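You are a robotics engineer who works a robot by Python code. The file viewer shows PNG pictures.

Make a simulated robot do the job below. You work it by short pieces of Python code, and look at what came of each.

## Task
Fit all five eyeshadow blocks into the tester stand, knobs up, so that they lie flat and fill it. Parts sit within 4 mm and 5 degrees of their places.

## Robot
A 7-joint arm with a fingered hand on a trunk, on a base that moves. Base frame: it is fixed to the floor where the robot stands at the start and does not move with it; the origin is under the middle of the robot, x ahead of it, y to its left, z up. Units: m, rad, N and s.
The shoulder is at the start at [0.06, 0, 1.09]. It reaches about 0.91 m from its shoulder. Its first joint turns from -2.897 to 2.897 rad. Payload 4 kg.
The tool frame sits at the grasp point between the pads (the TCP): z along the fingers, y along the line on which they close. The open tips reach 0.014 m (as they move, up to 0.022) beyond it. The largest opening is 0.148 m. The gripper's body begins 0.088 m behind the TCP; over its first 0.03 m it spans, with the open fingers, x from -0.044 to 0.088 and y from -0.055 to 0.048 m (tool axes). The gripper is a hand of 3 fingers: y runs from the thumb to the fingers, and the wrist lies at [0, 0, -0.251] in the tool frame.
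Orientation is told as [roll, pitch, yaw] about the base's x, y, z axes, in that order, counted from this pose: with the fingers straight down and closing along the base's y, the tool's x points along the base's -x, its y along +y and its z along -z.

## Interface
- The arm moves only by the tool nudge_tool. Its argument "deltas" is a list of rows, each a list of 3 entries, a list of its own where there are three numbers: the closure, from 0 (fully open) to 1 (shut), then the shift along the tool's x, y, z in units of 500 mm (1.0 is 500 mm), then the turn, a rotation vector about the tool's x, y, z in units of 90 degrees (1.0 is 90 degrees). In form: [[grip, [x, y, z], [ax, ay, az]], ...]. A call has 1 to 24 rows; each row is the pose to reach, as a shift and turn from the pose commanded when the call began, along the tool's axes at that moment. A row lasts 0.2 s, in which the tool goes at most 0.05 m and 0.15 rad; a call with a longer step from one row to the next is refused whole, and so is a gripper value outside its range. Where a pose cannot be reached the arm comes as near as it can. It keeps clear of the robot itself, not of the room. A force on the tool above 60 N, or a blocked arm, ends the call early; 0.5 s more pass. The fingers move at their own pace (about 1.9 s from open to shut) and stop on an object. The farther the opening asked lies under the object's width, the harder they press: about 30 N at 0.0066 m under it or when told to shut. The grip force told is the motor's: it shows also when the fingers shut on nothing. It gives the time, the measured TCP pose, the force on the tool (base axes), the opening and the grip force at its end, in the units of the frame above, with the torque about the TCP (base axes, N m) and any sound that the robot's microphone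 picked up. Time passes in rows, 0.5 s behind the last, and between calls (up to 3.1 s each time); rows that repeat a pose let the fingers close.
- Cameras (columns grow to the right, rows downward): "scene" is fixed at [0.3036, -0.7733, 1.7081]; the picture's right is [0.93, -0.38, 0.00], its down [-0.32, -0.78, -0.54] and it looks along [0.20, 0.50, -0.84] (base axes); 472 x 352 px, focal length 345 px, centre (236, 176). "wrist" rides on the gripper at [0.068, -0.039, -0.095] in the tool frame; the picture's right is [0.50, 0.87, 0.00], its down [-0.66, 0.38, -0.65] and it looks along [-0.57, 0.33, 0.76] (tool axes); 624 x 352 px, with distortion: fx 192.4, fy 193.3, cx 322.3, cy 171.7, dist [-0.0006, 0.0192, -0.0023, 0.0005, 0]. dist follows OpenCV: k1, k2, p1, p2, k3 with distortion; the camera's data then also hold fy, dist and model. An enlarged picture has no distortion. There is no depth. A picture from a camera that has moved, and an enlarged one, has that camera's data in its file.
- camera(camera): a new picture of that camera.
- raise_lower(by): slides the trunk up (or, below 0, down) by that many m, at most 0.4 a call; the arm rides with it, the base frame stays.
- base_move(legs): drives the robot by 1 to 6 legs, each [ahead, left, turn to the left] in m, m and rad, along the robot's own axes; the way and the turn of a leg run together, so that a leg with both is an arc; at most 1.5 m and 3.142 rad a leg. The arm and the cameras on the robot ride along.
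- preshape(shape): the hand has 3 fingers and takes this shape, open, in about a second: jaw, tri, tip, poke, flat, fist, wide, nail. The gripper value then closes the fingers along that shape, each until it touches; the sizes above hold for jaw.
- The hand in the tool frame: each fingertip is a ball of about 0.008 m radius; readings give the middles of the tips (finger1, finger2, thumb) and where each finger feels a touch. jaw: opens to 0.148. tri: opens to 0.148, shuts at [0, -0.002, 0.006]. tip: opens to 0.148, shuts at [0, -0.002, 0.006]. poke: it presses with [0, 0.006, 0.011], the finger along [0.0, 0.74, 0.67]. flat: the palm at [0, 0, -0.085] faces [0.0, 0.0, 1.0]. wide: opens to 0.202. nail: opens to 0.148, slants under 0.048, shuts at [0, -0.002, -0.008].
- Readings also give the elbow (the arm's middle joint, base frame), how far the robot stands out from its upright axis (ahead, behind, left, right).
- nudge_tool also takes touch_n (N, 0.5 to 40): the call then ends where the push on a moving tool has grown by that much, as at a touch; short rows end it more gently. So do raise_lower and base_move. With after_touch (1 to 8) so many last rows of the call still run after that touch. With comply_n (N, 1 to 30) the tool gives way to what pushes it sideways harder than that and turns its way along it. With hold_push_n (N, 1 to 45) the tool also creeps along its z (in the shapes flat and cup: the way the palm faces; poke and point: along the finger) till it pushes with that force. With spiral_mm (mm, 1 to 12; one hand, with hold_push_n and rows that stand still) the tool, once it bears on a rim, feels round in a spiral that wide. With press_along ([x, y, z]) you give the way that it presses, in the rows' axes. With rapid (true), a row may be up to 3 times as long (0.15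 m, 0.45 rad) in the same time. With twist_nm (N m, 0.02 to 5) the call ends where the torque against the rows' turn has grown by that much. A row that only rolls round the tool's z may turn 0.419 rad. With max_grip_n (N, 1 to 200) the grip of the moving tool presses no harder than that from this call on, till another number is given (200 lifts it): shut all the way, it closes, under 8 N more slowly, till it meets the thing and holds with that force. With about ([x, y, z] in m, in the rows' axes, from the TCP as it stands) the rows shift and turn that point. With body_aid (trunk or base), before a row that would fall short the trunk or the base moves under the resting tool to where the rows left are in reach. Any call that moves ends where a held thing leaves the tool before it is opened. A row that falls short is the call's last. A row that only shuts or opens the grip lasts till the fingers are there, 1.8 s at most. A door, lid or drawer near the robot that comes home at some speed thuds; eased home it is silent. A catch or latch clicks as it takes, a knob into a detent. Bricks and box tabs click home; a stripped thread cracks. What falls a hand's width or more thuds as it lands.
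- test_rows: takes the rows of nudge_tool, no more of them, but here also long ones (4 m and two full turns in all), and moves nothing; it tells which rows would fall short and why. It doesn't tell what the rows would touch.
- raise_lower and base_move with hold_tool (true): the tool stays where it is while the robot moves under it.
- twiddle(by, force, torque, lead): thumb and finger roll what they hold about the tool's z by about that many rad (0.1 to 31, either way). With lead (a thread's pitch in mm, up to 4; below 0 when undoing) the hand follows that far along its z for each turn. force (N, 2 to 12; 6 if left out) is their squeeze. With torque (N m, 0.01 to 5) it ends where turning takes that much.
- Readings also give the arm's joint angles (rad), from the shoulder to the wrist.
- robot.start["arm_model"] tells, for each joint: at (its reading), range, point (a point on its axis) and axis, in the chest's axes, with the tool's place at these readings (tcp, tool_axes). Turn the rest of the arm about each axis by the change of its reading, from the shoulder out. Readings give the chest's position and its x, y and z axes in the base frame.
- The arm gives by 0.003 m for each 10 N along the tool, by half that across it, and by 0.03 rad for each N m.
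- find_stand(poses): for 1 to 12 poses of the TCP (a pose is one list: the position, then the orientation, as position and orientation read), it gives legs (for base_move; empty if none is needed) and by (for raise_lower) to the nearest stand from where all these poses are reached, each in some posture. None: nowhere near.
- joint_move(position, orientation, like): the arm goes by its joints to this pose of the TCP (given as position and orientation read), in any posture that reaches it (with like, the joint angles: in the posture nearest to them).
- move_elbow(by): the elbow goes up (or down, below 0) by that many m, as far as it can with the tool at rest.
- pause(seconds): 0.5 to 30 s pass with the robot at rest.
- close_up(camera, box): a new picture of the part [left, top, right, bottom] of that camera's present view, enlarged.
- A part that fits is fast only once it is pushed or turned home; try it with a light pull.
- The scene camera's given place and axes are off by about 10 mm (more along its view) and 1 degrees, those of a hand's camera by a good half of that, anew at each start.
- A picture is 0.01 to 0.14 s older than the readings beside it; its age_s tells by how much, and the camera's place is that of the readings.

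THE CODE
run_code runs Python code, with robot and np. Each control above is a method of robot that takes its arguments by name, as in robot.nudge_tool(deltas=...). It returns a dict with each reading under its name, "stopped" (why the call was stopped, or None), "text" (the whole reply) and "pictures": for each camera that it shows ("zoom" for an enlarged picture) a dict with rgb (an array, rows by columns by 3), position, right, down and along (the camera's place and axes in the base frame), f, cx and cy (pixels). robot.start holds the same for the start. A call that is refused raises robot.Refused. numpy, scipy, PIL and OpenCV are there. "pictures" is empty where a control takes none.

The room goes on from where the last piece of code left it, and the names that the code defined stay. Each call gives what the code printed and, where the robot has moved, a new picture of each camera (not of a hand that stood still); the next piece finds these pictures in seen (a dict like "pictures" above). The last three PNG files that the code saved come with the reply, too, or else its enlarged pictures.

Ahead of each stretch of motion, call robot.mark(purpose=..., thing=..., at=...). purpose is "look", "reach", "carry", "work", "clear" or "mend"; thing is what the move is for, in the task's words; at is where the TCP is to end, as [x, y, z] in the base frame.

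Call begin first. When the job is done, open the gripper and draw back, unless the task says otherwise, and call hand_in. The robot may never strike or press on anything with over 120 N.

Request:
begin()

```text
The code runs in /workdir/runs/start0.
clock: 0.0
position: [0.2265, -0.2324, 1.123]
orientation: [0.001, 0.0, -0.001]
contact_force: [0.4, -0.6, 0.0]
torque: [0.01, 0.0, 0.0]
opening: 0.1481
grasp_force: 0.0
shape: jaw
fingertips: [[0.0704, 0.0404, 0.0074], [-0.0705, 0.0408, 0.0054], [0.0003, -0.0822, 0.0053]]
joint angles: [-0.517, -0.602, -0.99, 2.058, -0.497, 1.461, -1.892]
elbow: [-0.0789, -0.1139, 1.3827]
trunk travel left (down, up): [-0.525, 0.065]
robot x, y, heading: [-0.002, 0.0016, 0.002]
stands out: [0.309, 0.285, 0.313, 0.323]
chest position: [0.0005, -0.0002, 1.0904]
chest axes: [[1.0, 0.0, 0.0001], [0.0, 1.0, 0.0], [-0.0001, 0.0, 1.0]]
at 0 s; pictures: scene, wrist
```

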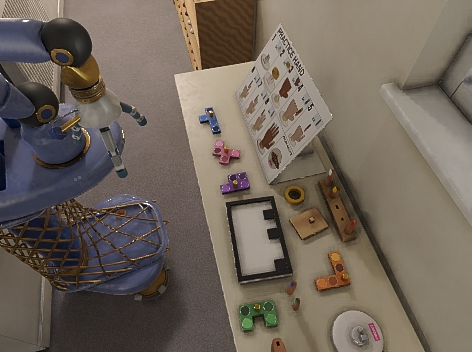

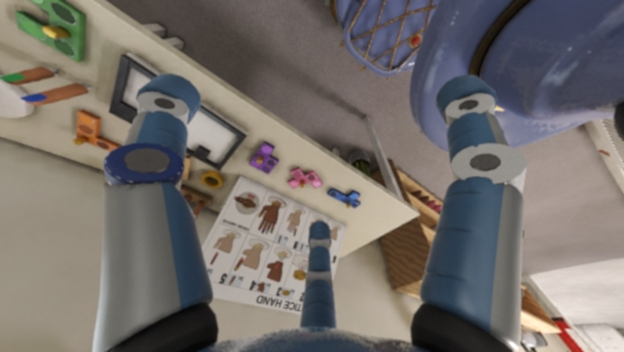

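```python
from PIL import Image
import cv2, json
print(robot.start.keys())
for k,v in robot.start.items():
    if k not in('pictures','text'): print(k,v)
for c,p in robot.start['pictures'].items():
    print(c,{k:v for k,v in p.items() if k!='rgb'})
def zoom(cam,box,name=None):
    r=robot.close_up(camera=cam,box=box)
    p=r['pictures']['zoom']
    if name: Image.fromarray(p['rgb']).save(name)
    return p
z1=zoom('scene',[205,180,315,290],'z1.png')
z2=zoom('scene',[180,100,280,200],'z2.png')
z3=zoom('scene',[225,240,365,345],'z3.png')
for z in(z1,z2,z3): print(z['rgb'].shape,{k:v for k,v in z.items() if k!='rgb'})
```

```text
dict_keys(['stopped', 'text', 'clock', 'position', 'orientation', 'contact_force', 'torque', 'opening', 'grasp_force', 'shape', 'fingertips', 'joint angles', 'elbow', 'trunk travel left (down, up)', 'robot x, y, heading', 'stands out', 'chest position', 'chest axes', 'pictures', 'arm_model'])
stopped None
clock 0.0
position [0.2265, -0.2324, 1.123]
orientation [0.001, 0.0, -0.001]
contact_force [0.4, -0.6, 0.0]
torque [0.01, 0.0, 0.0]
opening 0.1481
grasp_force 0.0
shape jaw
fingertips [[0.0704, 0.0404, 0.0074], [-0.0705, 0.0408, 0.0054], [0.0003, -0.0822, 0.0053]]
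joint angles [-0.517, -0.602, -0.99, 2.058, -0.497, 1.461, -1.892]
elbow [-0.0789, -0.1139, 1.3827]
trunk travel left (down, up) [-0.525, 0.065]
robot x, y, heading [-0.002, 0.0016, 0.002]
stands out [0.309, 0.285, 0.313, 0.323]
chest position [0.0005, -0.0002, 1.0904]
chest axes [[1.0, 0.0, 0.0001], [0.0, 1.0, 0.0], [-0.0001, 0.0, 1.0]]
arm_model {'at': [-0.51679, -0.60284, -0.9896, 2.05687, -0.4969, 1.46102, -1.89229], 'range': [[-2.86234, 2.86234], [-1.46608, 2.05949], [-2.56563, 2.56563], [0.03491, 2.56563], [-2.86234, 2.86234], [-2.00713, 2.00713], [-3.00197, 3.00197]], 'point': [[0.0601, 0.0, -0.1617], [0.0601, 0.0, 0.0002], [0.0103, -0.0283, 0.0834], [-0.0764, -0.1126, 0.2888], [0.019, -0.1628, 0.3094], [0.2264, -0.2318, 0.2853], [0.2264, -0.2318, 0.2153]], 'axis': [[-0.0001, 0.0, -1.0], [-0.494, 0.8694, 0.0], [-0.4929, -0.2801, 0.8238], [0.3274, 0.8175, 0.4738], [0.943, -0.3141, -0.1097], [0.316, 0.9488, -0.0001], [-0.0001, 0.0, -1.0]], 'slides': [False, False, False, False, False, False, False], 'tcp': [0.2264, -0.2318, 0.0346], 'tool_axes': [[-1.0, 0.0, 0.0001], [0.0, 1.0, 0.0], [-0.0001, 0.0, -1.0]]}
scene {'position': array([ 0.3036, -0.7733,  1.7081]), 'right': array([ 0.9262, -0.377 ,  0.    ]), 'down': array([-0.3172, -0.7793, -0.5405]), 'along': array([ 0.2037,  0.5006, -0.8414]), 'f': 344.9, 'cx': 236.0, 'cy': 176.0, 'age_s': 0.041}
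wrist {'position': array([ 0.1598, -0.2698,  1.2201]), 'right': array([-0.4996,  0.8662,  0.0025]), 'down': array([0.6565, 0.3768, 0.6535]), 'along': array([ 0.5651,  0.3281, -0.757 ]), 'f': 192.4, 'cx': 322.3, 'cy': 171.7, 'fy': 193.3, 'dist': array([-0.0006,  0.0192, -0.0023,  0.0005,  0.    ]), 'model': 'radial', 'age_s': 0.025}
(352, 472, 3) {'position': array([ 0.3036, -0.7733,  1.7081]), 'right': array([ 0.9262, -0.377 ,  0.    ]), 'down': array([-0.3172, -0.7793, -0.5405]), 'along': array([ 0.2037,  0.5006, -0.8414]), 'f': 1103.6, 'cx': 159.2, 'cy': -12.8, 'age_s': 0.041}
(352, 472, 3) {'position': array([ 0.3036, -0.7733,  1.7081]), 'right': array([ 0.9262, -0.377 ,  0.    ]), 'down': array([-0.3172, -0.7793, -0.5405]), 'along': array([ 0.2037,  0.5006, -0.8414]), 'f': 1214.0, 'cx': 257.1, 'cy': 267.5, 'age_s': 0.041}
(352, 472, 3) {'position': array([ 0.3036, -0.7733,  1.7081]), 'right': array([ 0.9262, -0.377 ,  0.    ]), 'down': array([-0.3172, -0.7793, -0.5405]), 'along': array([ 0.2037,  0.5006, -0.8414]), 'f': 1156.2, 'cx': 38.2, 'cy': -214.6, 'age_s': 0.041}
at 0 s; pictures: z1.png, z2.png, z3.png
```

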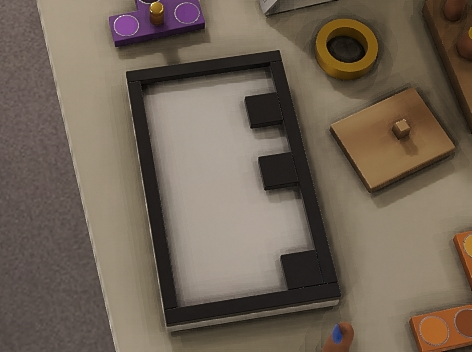

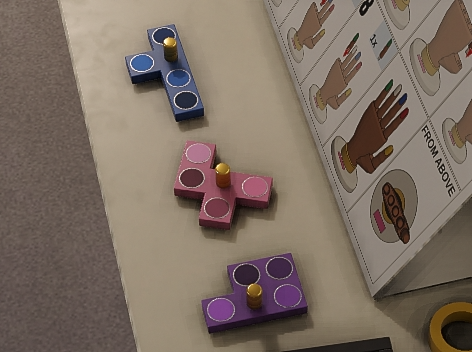

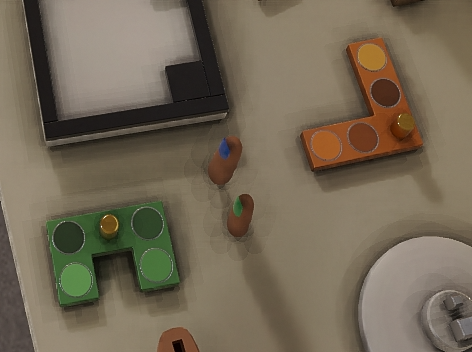

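```python
def zc(cam,cx,cy,w,name=None):
    ar=352/472 if cam=='scene' else 352/624
    h=w*ar
    return zoom(cam,[cx-w/2,cy-h/2,cx+w/2,cy+h/2],name)
Z={}
for n,(cx,cy) in dict(blue=(210,120),pink=(226,152),purple=(236,183),green=(258,315),orange=(333,272),st1=(254,215),st2=(262,262)).items():
    Z[n]=zc('scene',cx,cy,78)
    print(n,Z[n]['f'],Z[n]['cx'],Z[n]['cy'])
def tile(ims,name,cols=2,scale=1):
    ims=[cv2.resize(i,None,fx=scale,fy=scale,interpolation=cv2.INTER_CUBIC) for i in ims]
    while len(ims)%cols: ims.append(np.zeros_like(ims[0]))
    Image.fromarray(np.vstack([np.hstack(ims[i:i+cols]) for i in range(0,len(ims),cols)])).save(name)
tile([Z[n]['rgb'] for n in ['blue','pink','purple','green']],'a.png',2,1.5)
tile([Z[n]['rgb'] for n in ['orange','st1','st2']],'b.png',2,1.5)
W0=zoom('wrist',[220,120,380,215]); W1=zoom('wrist',[0,0,260,146]); W2=zoom('wrist',[90,45,270,175])
tile([W0['rgb'],W1['rgb'],W2['rgb']],'c.png',2,1.2)
```

```text
blue 2085.9 393.3 514.7
pink 2085.9 296.5 321.2
purple 2085.9 236.0 133.7
green 2085.9 102.9 -664.7
orange 2085.9 -350.7 -404.6
st1 2085.9 127.1 -59.9
st2 2085.9 78.7 -344.1
at 0 s; pictures: a.png, b.png, c.png
```

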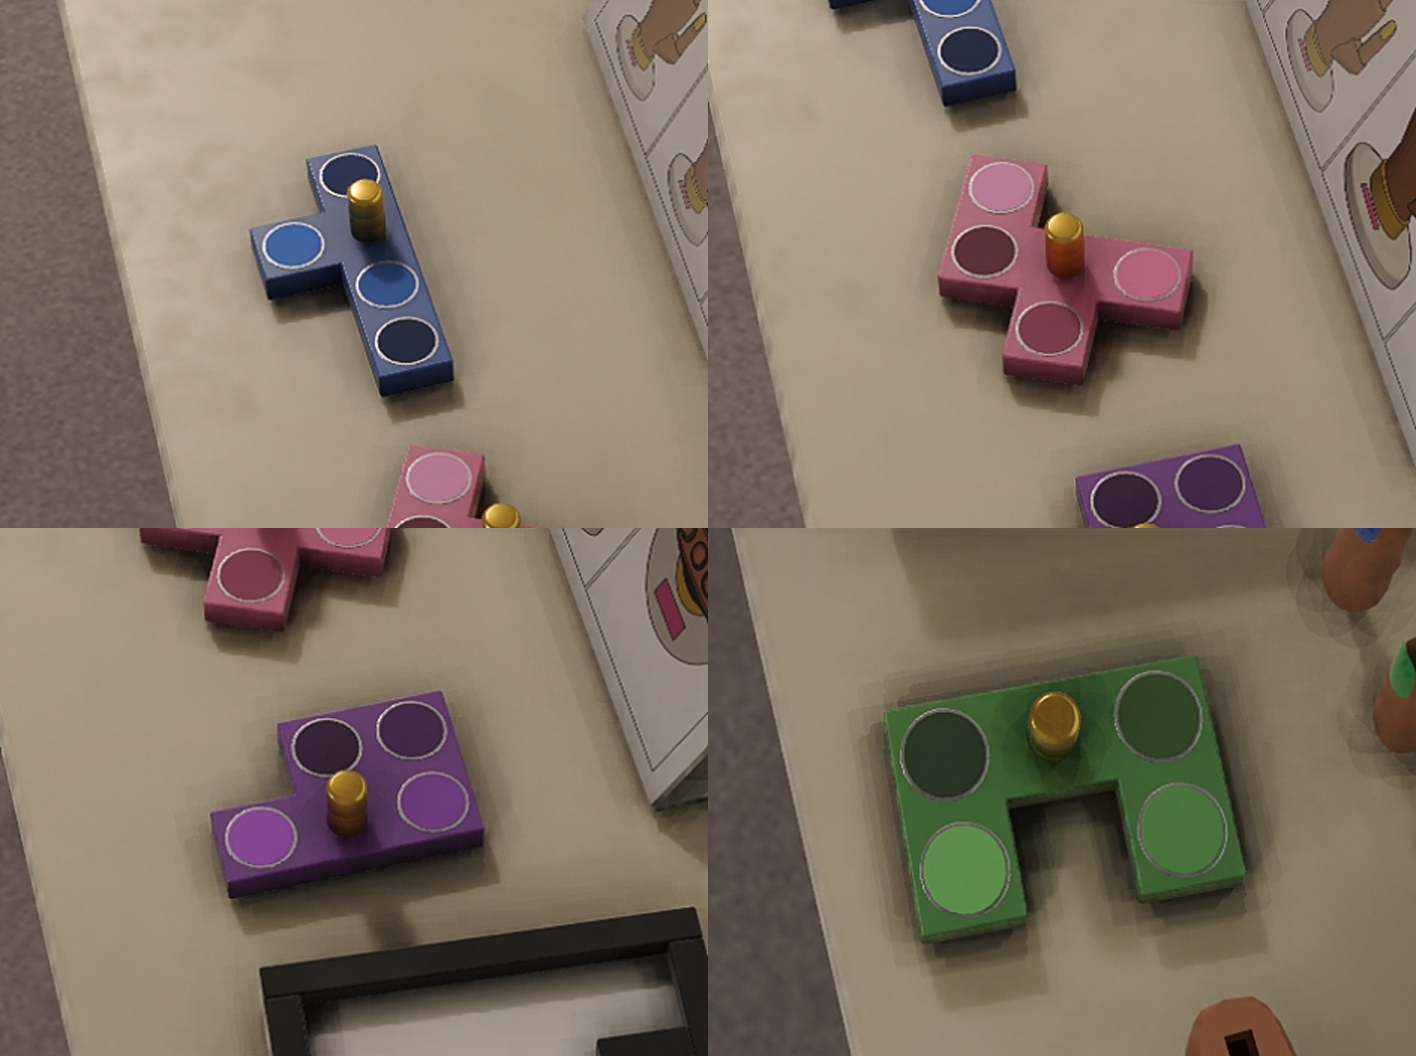

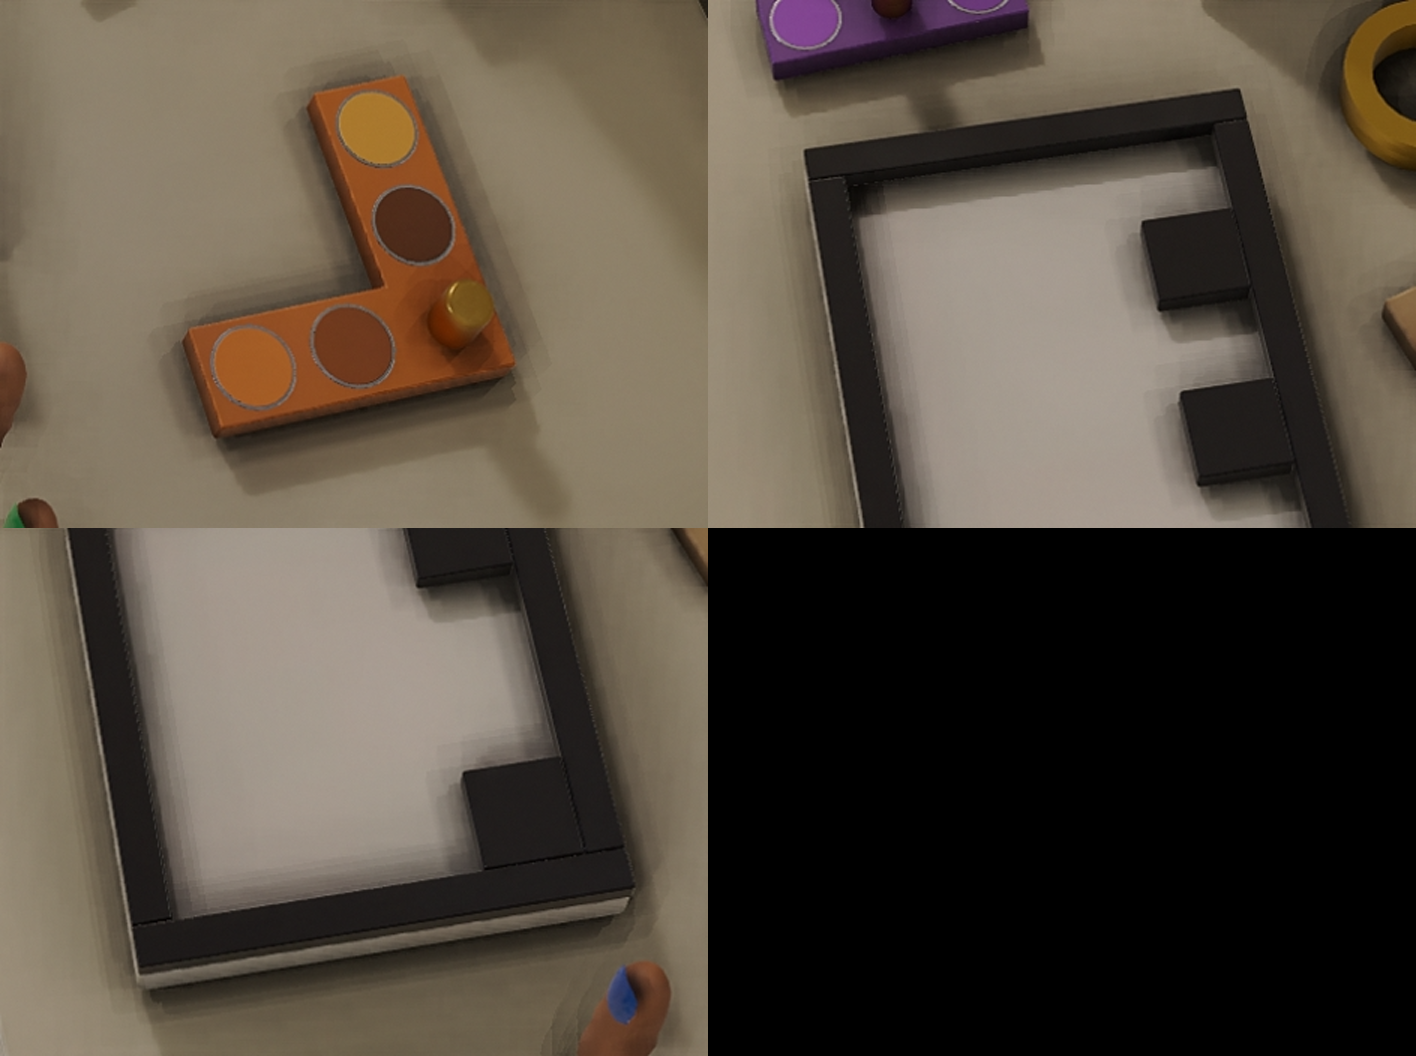

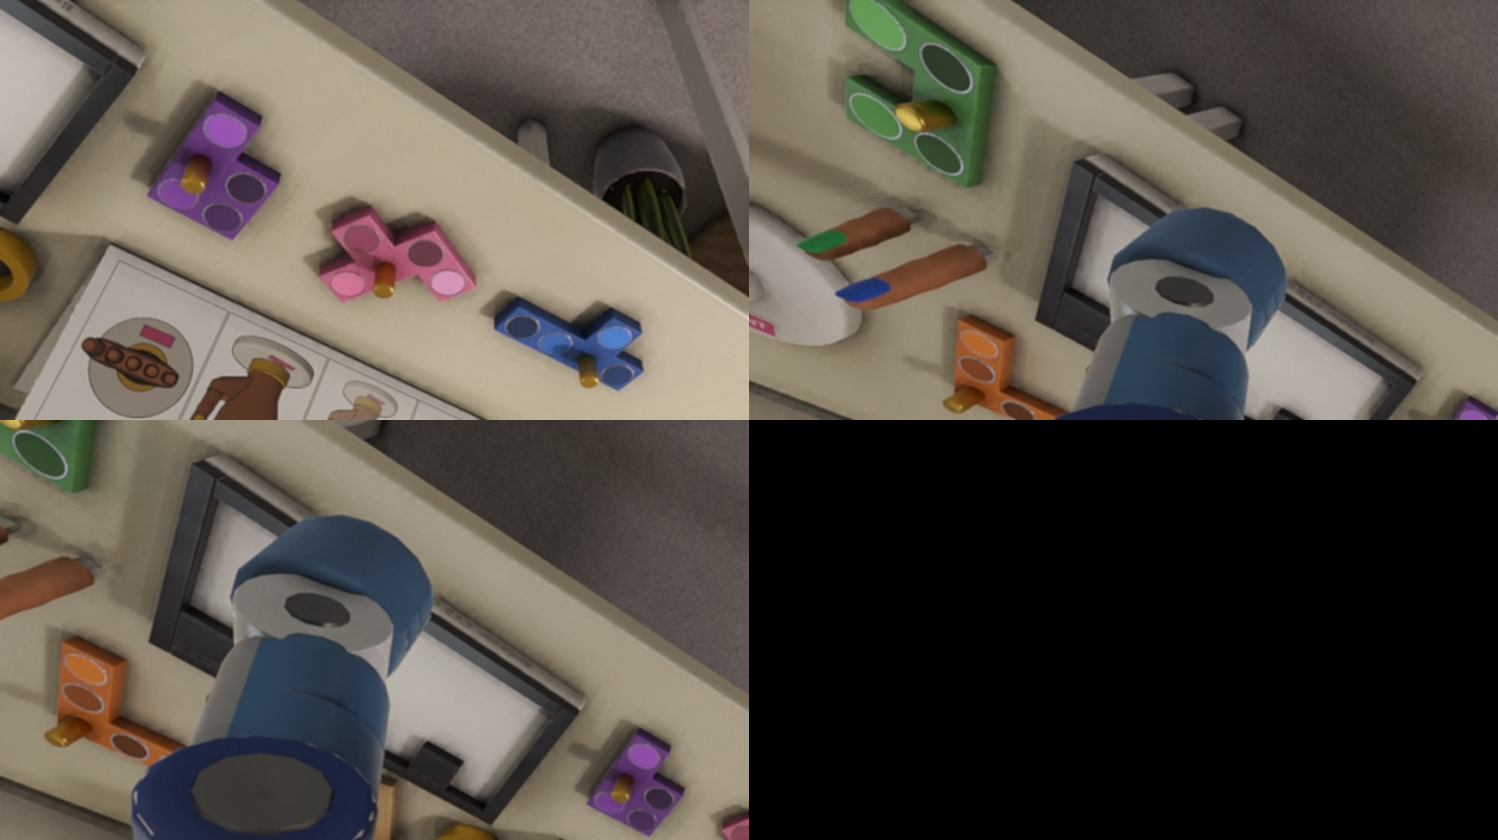

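```python
def ray(p,u,v):
    d=p['along']+p['right']*(u-p['cx'])/p['f']+p['down']*(v-p['cy'])/p.get('fy',p['f'])
    return np.array(p['position']),d/np.linalg.norm(d)
def onz(p,u,v,z):
    o,d=ray(p,u,v); return o+d*(z-o[2])/d[2]
def tri(rs):
    A=np.zeros((3,3));b=np.zeros(3)
    for o,d in rs:
        M=np.eye(3)-np.outer(d,d);A+=M;b+=M@o
    x=np.linalg.solve(A,b)
    return x,[np.linalg.norm((np.eye(3)-np.outer(d,d))@(x-o)) for o,d in rs]
def s(n,u,v): return ray(Z[n],(u%708+.5)/1.5-.5,(v%528+.5)/1.5-.5)
def w(p,u,v): return ray(p,(u%749+.5)/1.2-.5,(v%422+.5)/1.2-.5)
prs=[('blue',(350,175),W0,(621,375)),('blue',(293,245),W0,(616,336)),('blue',(406,340),W0,(522,327)),('blue',(365,192),W0,(589,380)),
('pink',(1001,187),W0,(447,283)),('pink',(984,251),W0,(427,254)),('pink',(1049,328),W0,(362,238)),('pink',(1146,274),W0,(347,284)),('pink',(1064,225),W0,(384,290)),
('purple',(326,747),W0,(246,188)),('purple',(411,729),W0,(222,217)),('purple',(260,837),W0,(225,130)),('purple',(347,785),W0,(193,184)),
('green',(944,753),W1,(945,67)),('green',(1158,716),W1,(938,154)),('green',(965,868),W1,(878,24)),('green',(1182,829),W1,(876,116)),('green',(1055,713),W1,(908,116)),
('orange',(253,367),W1,(981,344)),('orange',(353,346),W1,(979,370)),('orange',(469,302),W1,(955,405))]
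np.set_printoptions(precision=4,suppress=True,linewidth=160)
for n,a,W,b in prs:
    print(n,*tri([s(n,*a),w(W,*b)]))
```

```text
blue [0.545  0.0779 0.7941] [np.float64(0.008394749773949781), np.float64(0.008394749773949741)]
blue [0.5119 0.0503 0.7935] [np.float64(0.0072706436674486626), np.float64(0.007270643667448674)]
blue [ 0.5357 -0.0152  0.7962] [np.float64(0.006520695977536464), np.float64(0.006520695977536567)]
blue [0.541  0.0439 0.8171] [np.float64(0.006714119510742671), np.float64(0.0067141195107426055)]
pink [ 0.5242 -0.0825  0.7957] [np.float64(0.005942180935890772), np.float64(0.005942180935890723)]
pink [ 0.5088 -0.1062  0.7934] [np.float64(0.006021969685945628), np.float64(0.006021969685945513)]
pink [ 0.5179 -0.1492  0.7938] [np.float64(0.004892123232238714), np.float64(0.0048921232322387325)]
pink [ 0.5585 -0.1415  0.7969] [np.float64(0.005325693164217704), np.float64(0.0053256931642176935)]
pink [ 0.5339 -0.1236  0.8158] [np.float64(0.004889331189886273), np.float64(0.004889331189886333)]
purple [ 0.5153 -0.2296  0.7954] [np.float64(0.004037987403733837), np.float64(0.004037987403733819)]
purple [ 0.545  -0.2346  0.7964] [np.float64(0.0038005146991281122), np.float64(0.0038005146991280736)]
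purple [ 0.481  -0.2551  0.7946] [np.float64(0.003390907573358084), np.float64(0.0033909075733580363)]
purple [ 0.511  -0.2595  0.8164] [np.float64(0.0032911918017264046), np.float64(0.003291191801726359)]
green [ 0.3921 -0.6133  0.8024] [np.float64(0.0010719541397314724), np.float64(0.0010719541397314581)]
green [ 0.4513 -0.6264  0.8026] [np.float64(0.000340621607290359), np.float64(0.0003406216072902918)]
green [ 0.3859 -0.6426  0.8026] [np.float64(0.000978175888841774), np.float64(0.0009781758888416882)]
green [ 0.4446 -0.6556  0.8026] [np.float64(0.0007325090521615998), np.float64(0.0007325090521615055)]
green [ 0.4213 -0.6192  0.824 ] [np.float64(0.0015126899648337832), np.float64(0.0015126899648336641)]
orange [ 0.6054 -0.6254  0.8015] [np.float64(0.0006162597921411325), np.float64(0.0006162597921412859)]
orange [ 0.6354 -0.6308  0.8015] [np.float64(0.0009537795915155063), np.float64(0.0009537795915154904)]
orange [ 0.6643 -0.6361  0.8217] [np.float64(0.00022492164767766033), np.float64(0.00022492164767756918)]
at 0 s; pictures: none, as the robot has not moved
```

```python
def proj(p,P):
    P=np.asarray(P,float)-p['position']
    x=P@p['right'];y=P@p['down'];z=P@p['along']
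    x=x/z;y=y/z
    if 'dist' in p and p['dist'] is not None:
        k1,k2,p1,p2,k3=p['dist'];r2=x*x+y*y;rad=1+k1*r2+k2*r2**2+k3*r2**3
        x,y=x*rad+2*p1*x*y+p2*(r2+2*x*x),y*rad+p1*(r2+2*y*y)+2*p2*x*y
    return np.stack([p['cx']+p['f']*x,p['cy']+p.get('fy',p['f'])*y],-1),z
def top(ps,z,x0,x1,y0,y1,res=0.001,grid=0.05):
    # picture: right=+x, up=+y
    xs=np.arange(x0,x1,res);ys=np.arange(y1,y0,-res)
    X,Y=np.meshgrid(xs,ys);P=np.stack([X,Y,np.full_like(X,z)],-1)
    out=np.zeros(X.shape+(3,),np.uint8)
    for p in ps:
        uv,d=proj(p,P);h,w_=p['rgb'].shape[:2]
        m=(uv[...,0]>=0)&(uv[...,0]<w_-1)&(uv[...,1]>=0)&(uv[...,1]<h-1)&(d>0)
        im=cv2.remap(p['rgb'],uv[...,0].astype(np.float32),uv[...,1].astype(np.float32),cv2.INTER_CUBIC)
        out[m]=im[m]
    if grid:
        for x in np.arange(np.ceil(x0/grid)*grid,x1,grid):
            c=int(round((x-x0)/res));cv2.line(out,(c,0),(c,8),(255,255,0),1);cv2.putText(out,'%.2f'%x,(c-14,20),0,.35,(255,255,0))
        for y in np.arange(np.ceil(y0/grid)*grid,y1,grid):
            r=int(round((y1-y)/res));cv2.line(out,(0,r),(8,r),(255,255,0),1);cv2.putText(out,'%.2f'%y,(10,r+4),0,.35,(255,255,0))
    return out
S0=robot.start['pictures']['scene']
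zz=[zc('scene',x,y,150) for x in(240,340) for y in (70,170,290)]
Image.fromarray(top([S0]+zz+list(Z.values()),0.80,0.3,0.9,-0.85,0.2,0.001)).save('a.png')
za=zc('scene',290,110,240);zb=zc('scene',320,260,240)
tile([za['rgb'],zb['rgb']],'b.png',2,1.5)
```

```text
at 0 s; pictures: a.png, b.png
```

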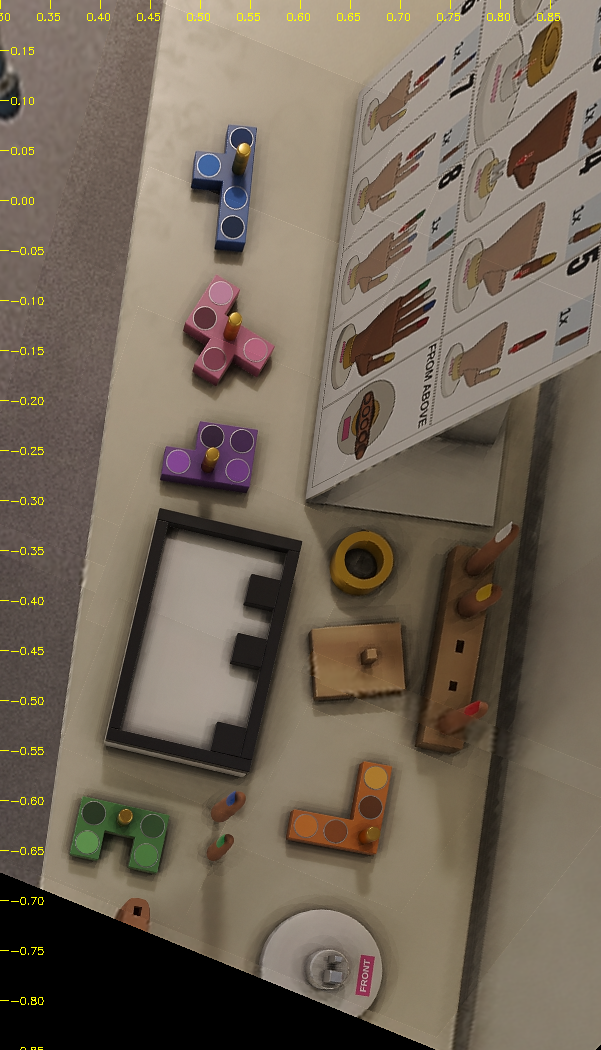

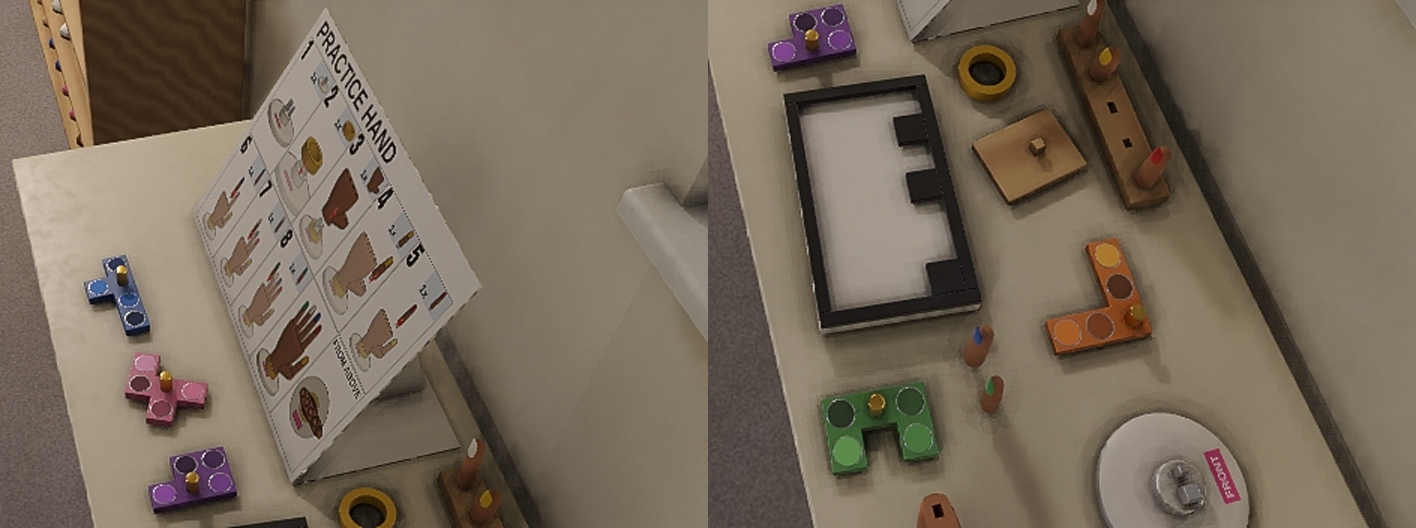

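```python
PC=dict(blue=[(0,0),(0,1),(-1,0),(0,-1),(0,-2)],pink=[(0,0),(1,0),(0,-1),(-1,0),(-1,1)],purple=[(0,0),(-1,0),(1,0),(0,1),(1,1)],green=[(0,0),(-1,0),(1,0),(-1,-1),(1,-1)],orange=[(0,0),(-1,0),(-2,0),(0,1),(0,2)])
free={(c,r) for c in range(4) for r in range(7)}-{(3,0),(3,3),(3,5)}
def rot(c,k):
    x,y=c
    for _ in range(k%4): x,y=-y,x
    return x,y
sols=[]
def solve(fr,rem,acc):
    if not rem: sols.append(acc);return
    t=min(fr)
    for n in rem:
        for k in range(4):
            cs=[rot(c,k) for c in PC[n]]
            for a in cs:
                o=(t[0]-a[0],t[1]-a[1]);pl={(c[0]+o[0],c[1]+o[1]) for c in cs}
                if pl<=fr: solve(fr-pl,[m for m in rem if m!=n],acc+[(n,k,o,pl)])
solve(free,list(PC),[])
for so in sols:
    print([(n,k,o) for n,k,o,_ in so])
    for r in range(6,-1,-1):
        print(' '.join(next((n[:2].upper() if (c,r)==o else n[:2] for n,k,o,pl in so if (c,r) in pl),'##') for c in range(4)))
# fingers standing, heights
print(robot.start['text'])
```

```text
[('orange', 3, (0, 0)), ('blue', 2, (0, 4)), ('green', 2, (2, 1)), ('pink', 3, (2, 3)), ('purple', 2, (2, 6))]
bl pu PU pu
bl pu pu ##
BL bl pi pi
bl pi PI ##
or gr pi gr
or gr GR gr
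OR or or ##
clock: 0.0
position: [0.2265, -0.2324, 1.123]
orientation: [0.001, 0.0, -0.001]
contact_force: [0.4, -0.6, 0.0]
torque: [0.01, 0.0, 0.0]
opening: 0.1481
grasp_force: 0.0
shape: jaw
fingertips: [[0.0704, 0.0404, 0.0074], [-0.0705, 0.0408, 0.0054], [0.0003, -0.0822, 0.0053]]
joint angles: [-0.517, -0.602, -0.99, 2.058, -0.497, 1.461, -1.892]
elbow: [-0.0789, -0.1139, 1.3827]
trunk travel left (down, up): [-0.525, 0.065]
robot x, y, heading: [-0.002, 0.0016, 0.002]
stands out: [0.309, 0.285, 0.313, 0.323]
chest position: [0.0005, -0.0002, 1.0904]
chest axes: [[1.0, 0.0, 0.0001], [0.0, 1.0, 0.0], [-0.0001, 0.0, 1.0]]
at 0 s; pictures: none, as the robot has not moved
```

```python
from scipy.spatial.transform import Rotation as Rot
from scipy.optimize import least_squares
SOL={n:(k,o) for n,k,o,_ in sols[0]}
Wr=robot.start['pictures']['wrist']
sz=[zc('scene',x,y,160) for x in(80,200) for y in (180,290)]
a=top([S0]+sz,0.03,-0.6,1.0,-1.0,0.8,0.002,0.2); b=top([Wr],0.03,-0.6,1.0,-1.0,0.8,0.002,0.2)
Image.fromarray(np.hstack([a,b])).save('a.png')
f1=zoom('wrist',[100,0,260,90]);f2=zoom('wrist',[280,0,480,112]);f3=zoom('wrist',[300,100,500,212])
tile([f1['rgb'],f2['rgb'],f3['rgb']],'b.png',2,1)
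tile([zoom('scene',[0,130,260,352])['rgb'],zoom('scene',[50,50,180,190])['rgb']],'c.png',2,1.6)
poses=[[0.538,0.03,0.81,0,0,0],[0.665,-0.637,0.81,0,0,0],[0.665,-0.637,0.93,0,0,0],[0.423,-0.62,0.81,0,0,0],[0.5,-0.45,0.81,0,0,-3.1]]
try:
    r=robot.find_stand(poses=poses);print(r['text'])
except Exception as e: print(e)
```

```text
legs: [[0.225, -0.3, 0.0]]
by: 0.0
at 0 s; pictures: scene, wrist, a.png, b.png, c.png
```

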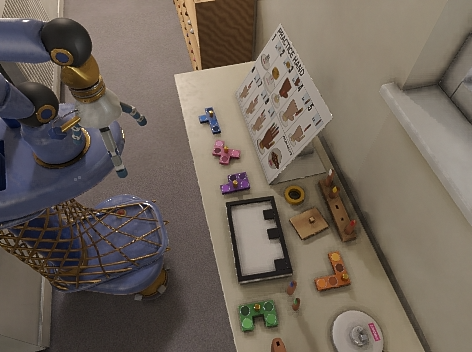

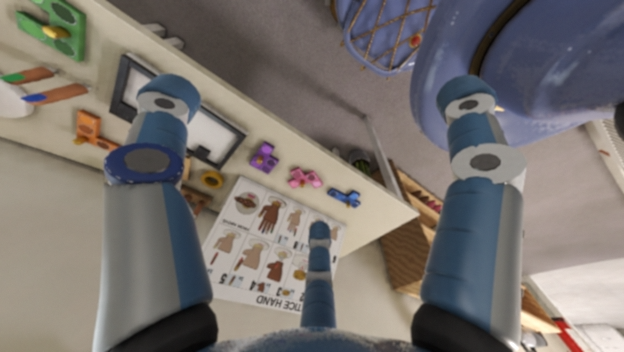

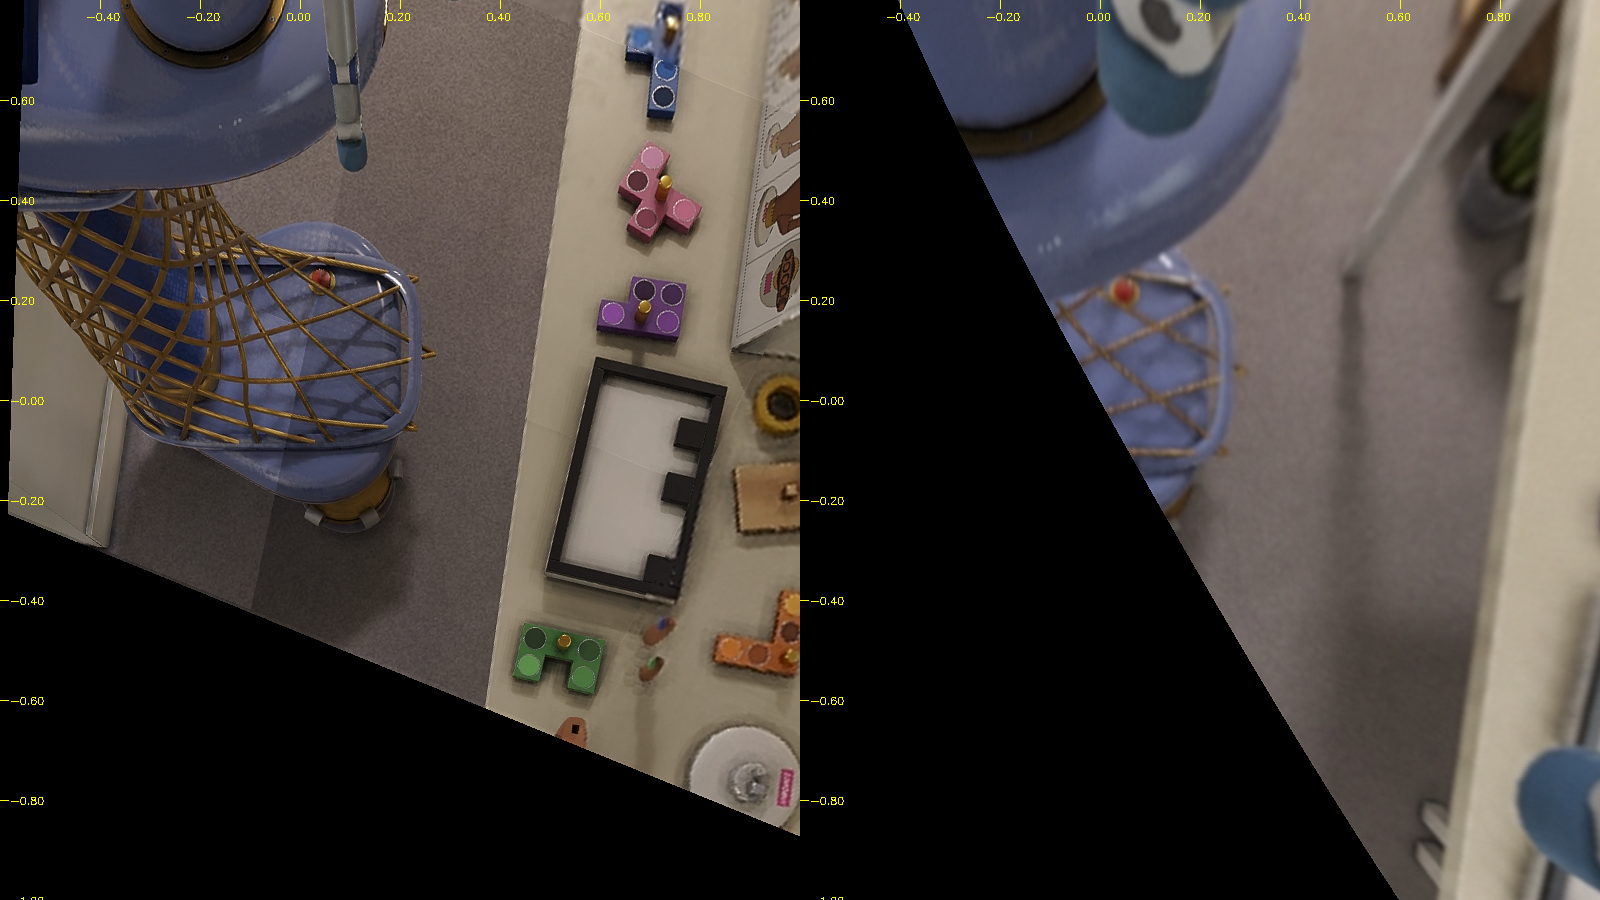

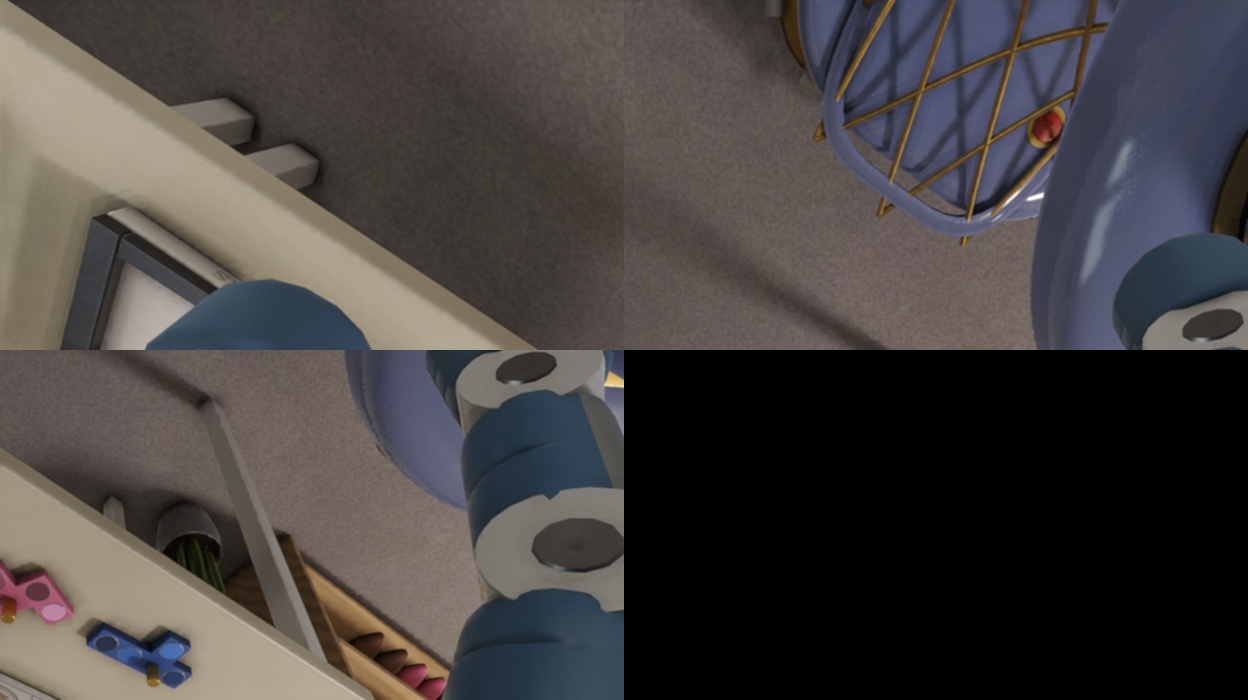

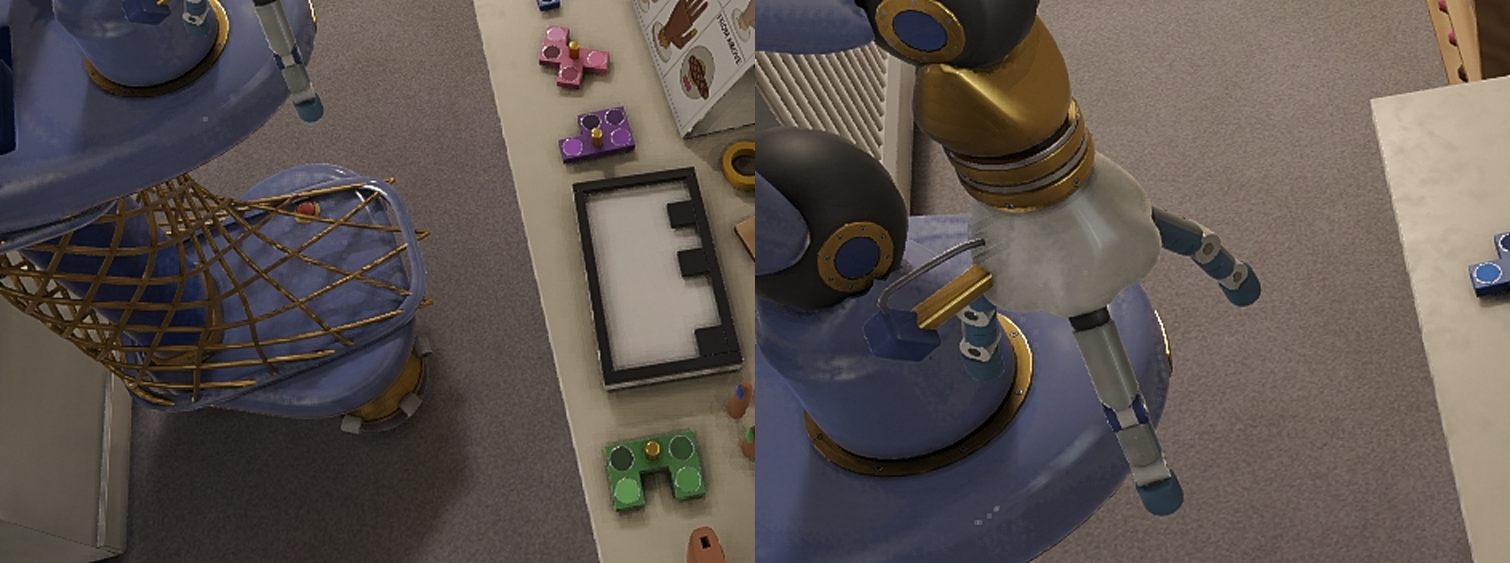

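```python
# chest rim: silhouettes in both cameras
cz=zoom('scene',[0,130,260,352])
pts_s=[(316,30),(305,70),(280,110),(240,142),(180,170),(100,195)]
pts_s=[ray(cz,u/1.6,v/1.6) for u,v in pts_s]
pts_w=[ray(Wr,u,v) for u,v in [(436,10),(422,45),(412,85),(414,115),(428,140)]]
for z in (0.75,0.8,0.85,0.9):
    f=lambda o,d:(o+d*(z-o[2])/d[2])[:2]
    print(z,[np.round(f(*r),3).tolist() for r in pts_s],'\n    ',[np.round(f(*r),3).tolist() for r in pts_w])
# standing fingers
print('blue finger top',tri([ray(z3,232,140),w(W1,838,294)]))
print('green finger top',tri([ray(z3,245,197),w(W1,800,246)]))
print('bases',onz(W1,(995-749)/1.2,258/1.2,0.787),onz(W1,(925-749)/1.2,215/1.2,0.787))
AM=robot.start['arm_model']
def fk(q,base=np.array([0,0,1.0904])):
    R=np.eye(3);t=np.zeros(3);pts=[]
    for i in range(7):
        p=np.array(AM['point'][i]);a=np.array(AM['axis'][i]);a=a/np.linalg.norm(a)
        pts.append(R@p+t+base)
        Ri=Rot.from_rotvec(a*(q[i]-AM['at'][i])).as_matrix()
        t=R@(p-Ri@p)+t;R=R@Ri
    return R@np.array(AM['tcp'])+t+base,R@np.array(AM['tool_axes']).T,pts
R0=np.diag([-1.,1,-1])
def Ryaw(y): return Rot.from_euler('z',y).as_matrix()@R0
def ik(P,yaw,q0,base):
    def f(q):
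        p,R,_=fk(q,base);return np.r_[(p-P)*10,Rot.from_matrix(R@Ryaw(yaw).T).as_rotvec()*3,(q-q0)*0.01]
    r=least_squares(f,q0);return r.x,np.linalg.norm(r.fun[:6])
base=np.array([0.06,-0.40,1.0904]);q=np.array(AM['at'])
for n,P in [('green',(0.423,-0.62,0.81)),('stand',(0.5,-0.45,0.81)),('orange',(0.665,-0.637,0.81)),('stand',(0.5,-0.45,0.81)),('purple',(0.508,-0.264,0.81)),('blue',(0.538,0.03,0.81))]:
    q,e=ik(np.array(P),0,q,base);print(n,q,round(e,4),fk(q,base)[2][3])
```

```text
0.75 [[0.226, 0.077], [0.197, 0.015], [0.153, -0.037], [0.097, -0.066], [0.02, -0.079], [-0.076, -0.078]] 
     [[0.059, -0.08], [0.111, -0.059], [0.177, -0.018], [0.226, 0.043], [0.259, 0.135]]
0.8 [[0.23, 0.033], [0.203, -0.026], [0.161, -0.075], [0.107, -0.103], [0.035, -0.115], [-0.056, -0.114]] 
     [[0.07, -0.1], [0.116, -0.082], [0.175, -0.044], [0.219, 0.01], [0.249, 0.092]]
0.85 [[0.234, -0.011], [0.208, -0.067], [0.169, -0.113], [0.118, -0.14], [0.049, -0.152], [-0.037, -0.151]] 
     [[0.08, -0.121], [0.121, -0.104], [0.173, -0.071], [0.212, -0.024], [0.238, 0.049]]
0.9 [[0.238, -0.056], [0.214, -0.108], [0.177, -0.152], [0.129, -0.177], [0.064, -0.188], [-0.017, -0.187]] 
     [[0.091, -0.141], [0.126, -0.127], [0.171, -0.098], [0.205, -0.057], [0.228, 0.006]]
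blue finger top (array([ 0.5127, -0.6145,  0.8939]), [np.float64(0.0027447010265446675), np.float64(0.0027447010265447694)])
green finger top (array([ 0.5087, -0.6487,  0.8716]), [np.float64(0.0027069113439652627), np.float64(0.002706911343965243)])
bases [ 0.5281 -0.6167  0.787 ] [ 0.5156 -0.6559  0.787 ]
green [-1.535  -1.2315 -1.8757  2.1602 -1.4389  1.137  -1.0989] 0.0001 [ 0.1434 -0.7221  1.1923]
stand [-2.0378 -1.2639 -1.8583  2.1279 -1.4473  1.1711 -0.6164] 0.0 [ 0.2972 -0.6735  1.1824]
orange [-2.1965 -1.4577 -1.8517  1.1408 -1.3469  1.366  -1.4141] 0.0001 [ 0.345  -0.6515  1.1185]
stand [-2.0158 -1.3441 -1.803   2.1279 -1.4948  1.2566 -0.6073] 0.0001 [ 0.2941 -0.6825  1.158 ]
purple [-2.5259 -1.3794 -1.7899  2.0232 -1.4898  1.2922 -0.1958] 0.0 [ 0.4116 -0.5627  1.1468]
blue [-3.4125 -1.5093 -1.7718  1.1034 -1.4241  1.4201 -0.2137] 0.0001 [ 0.4347 -0.2756  1.104 ]
at 0 s; pictures: 034_zoom.png
```

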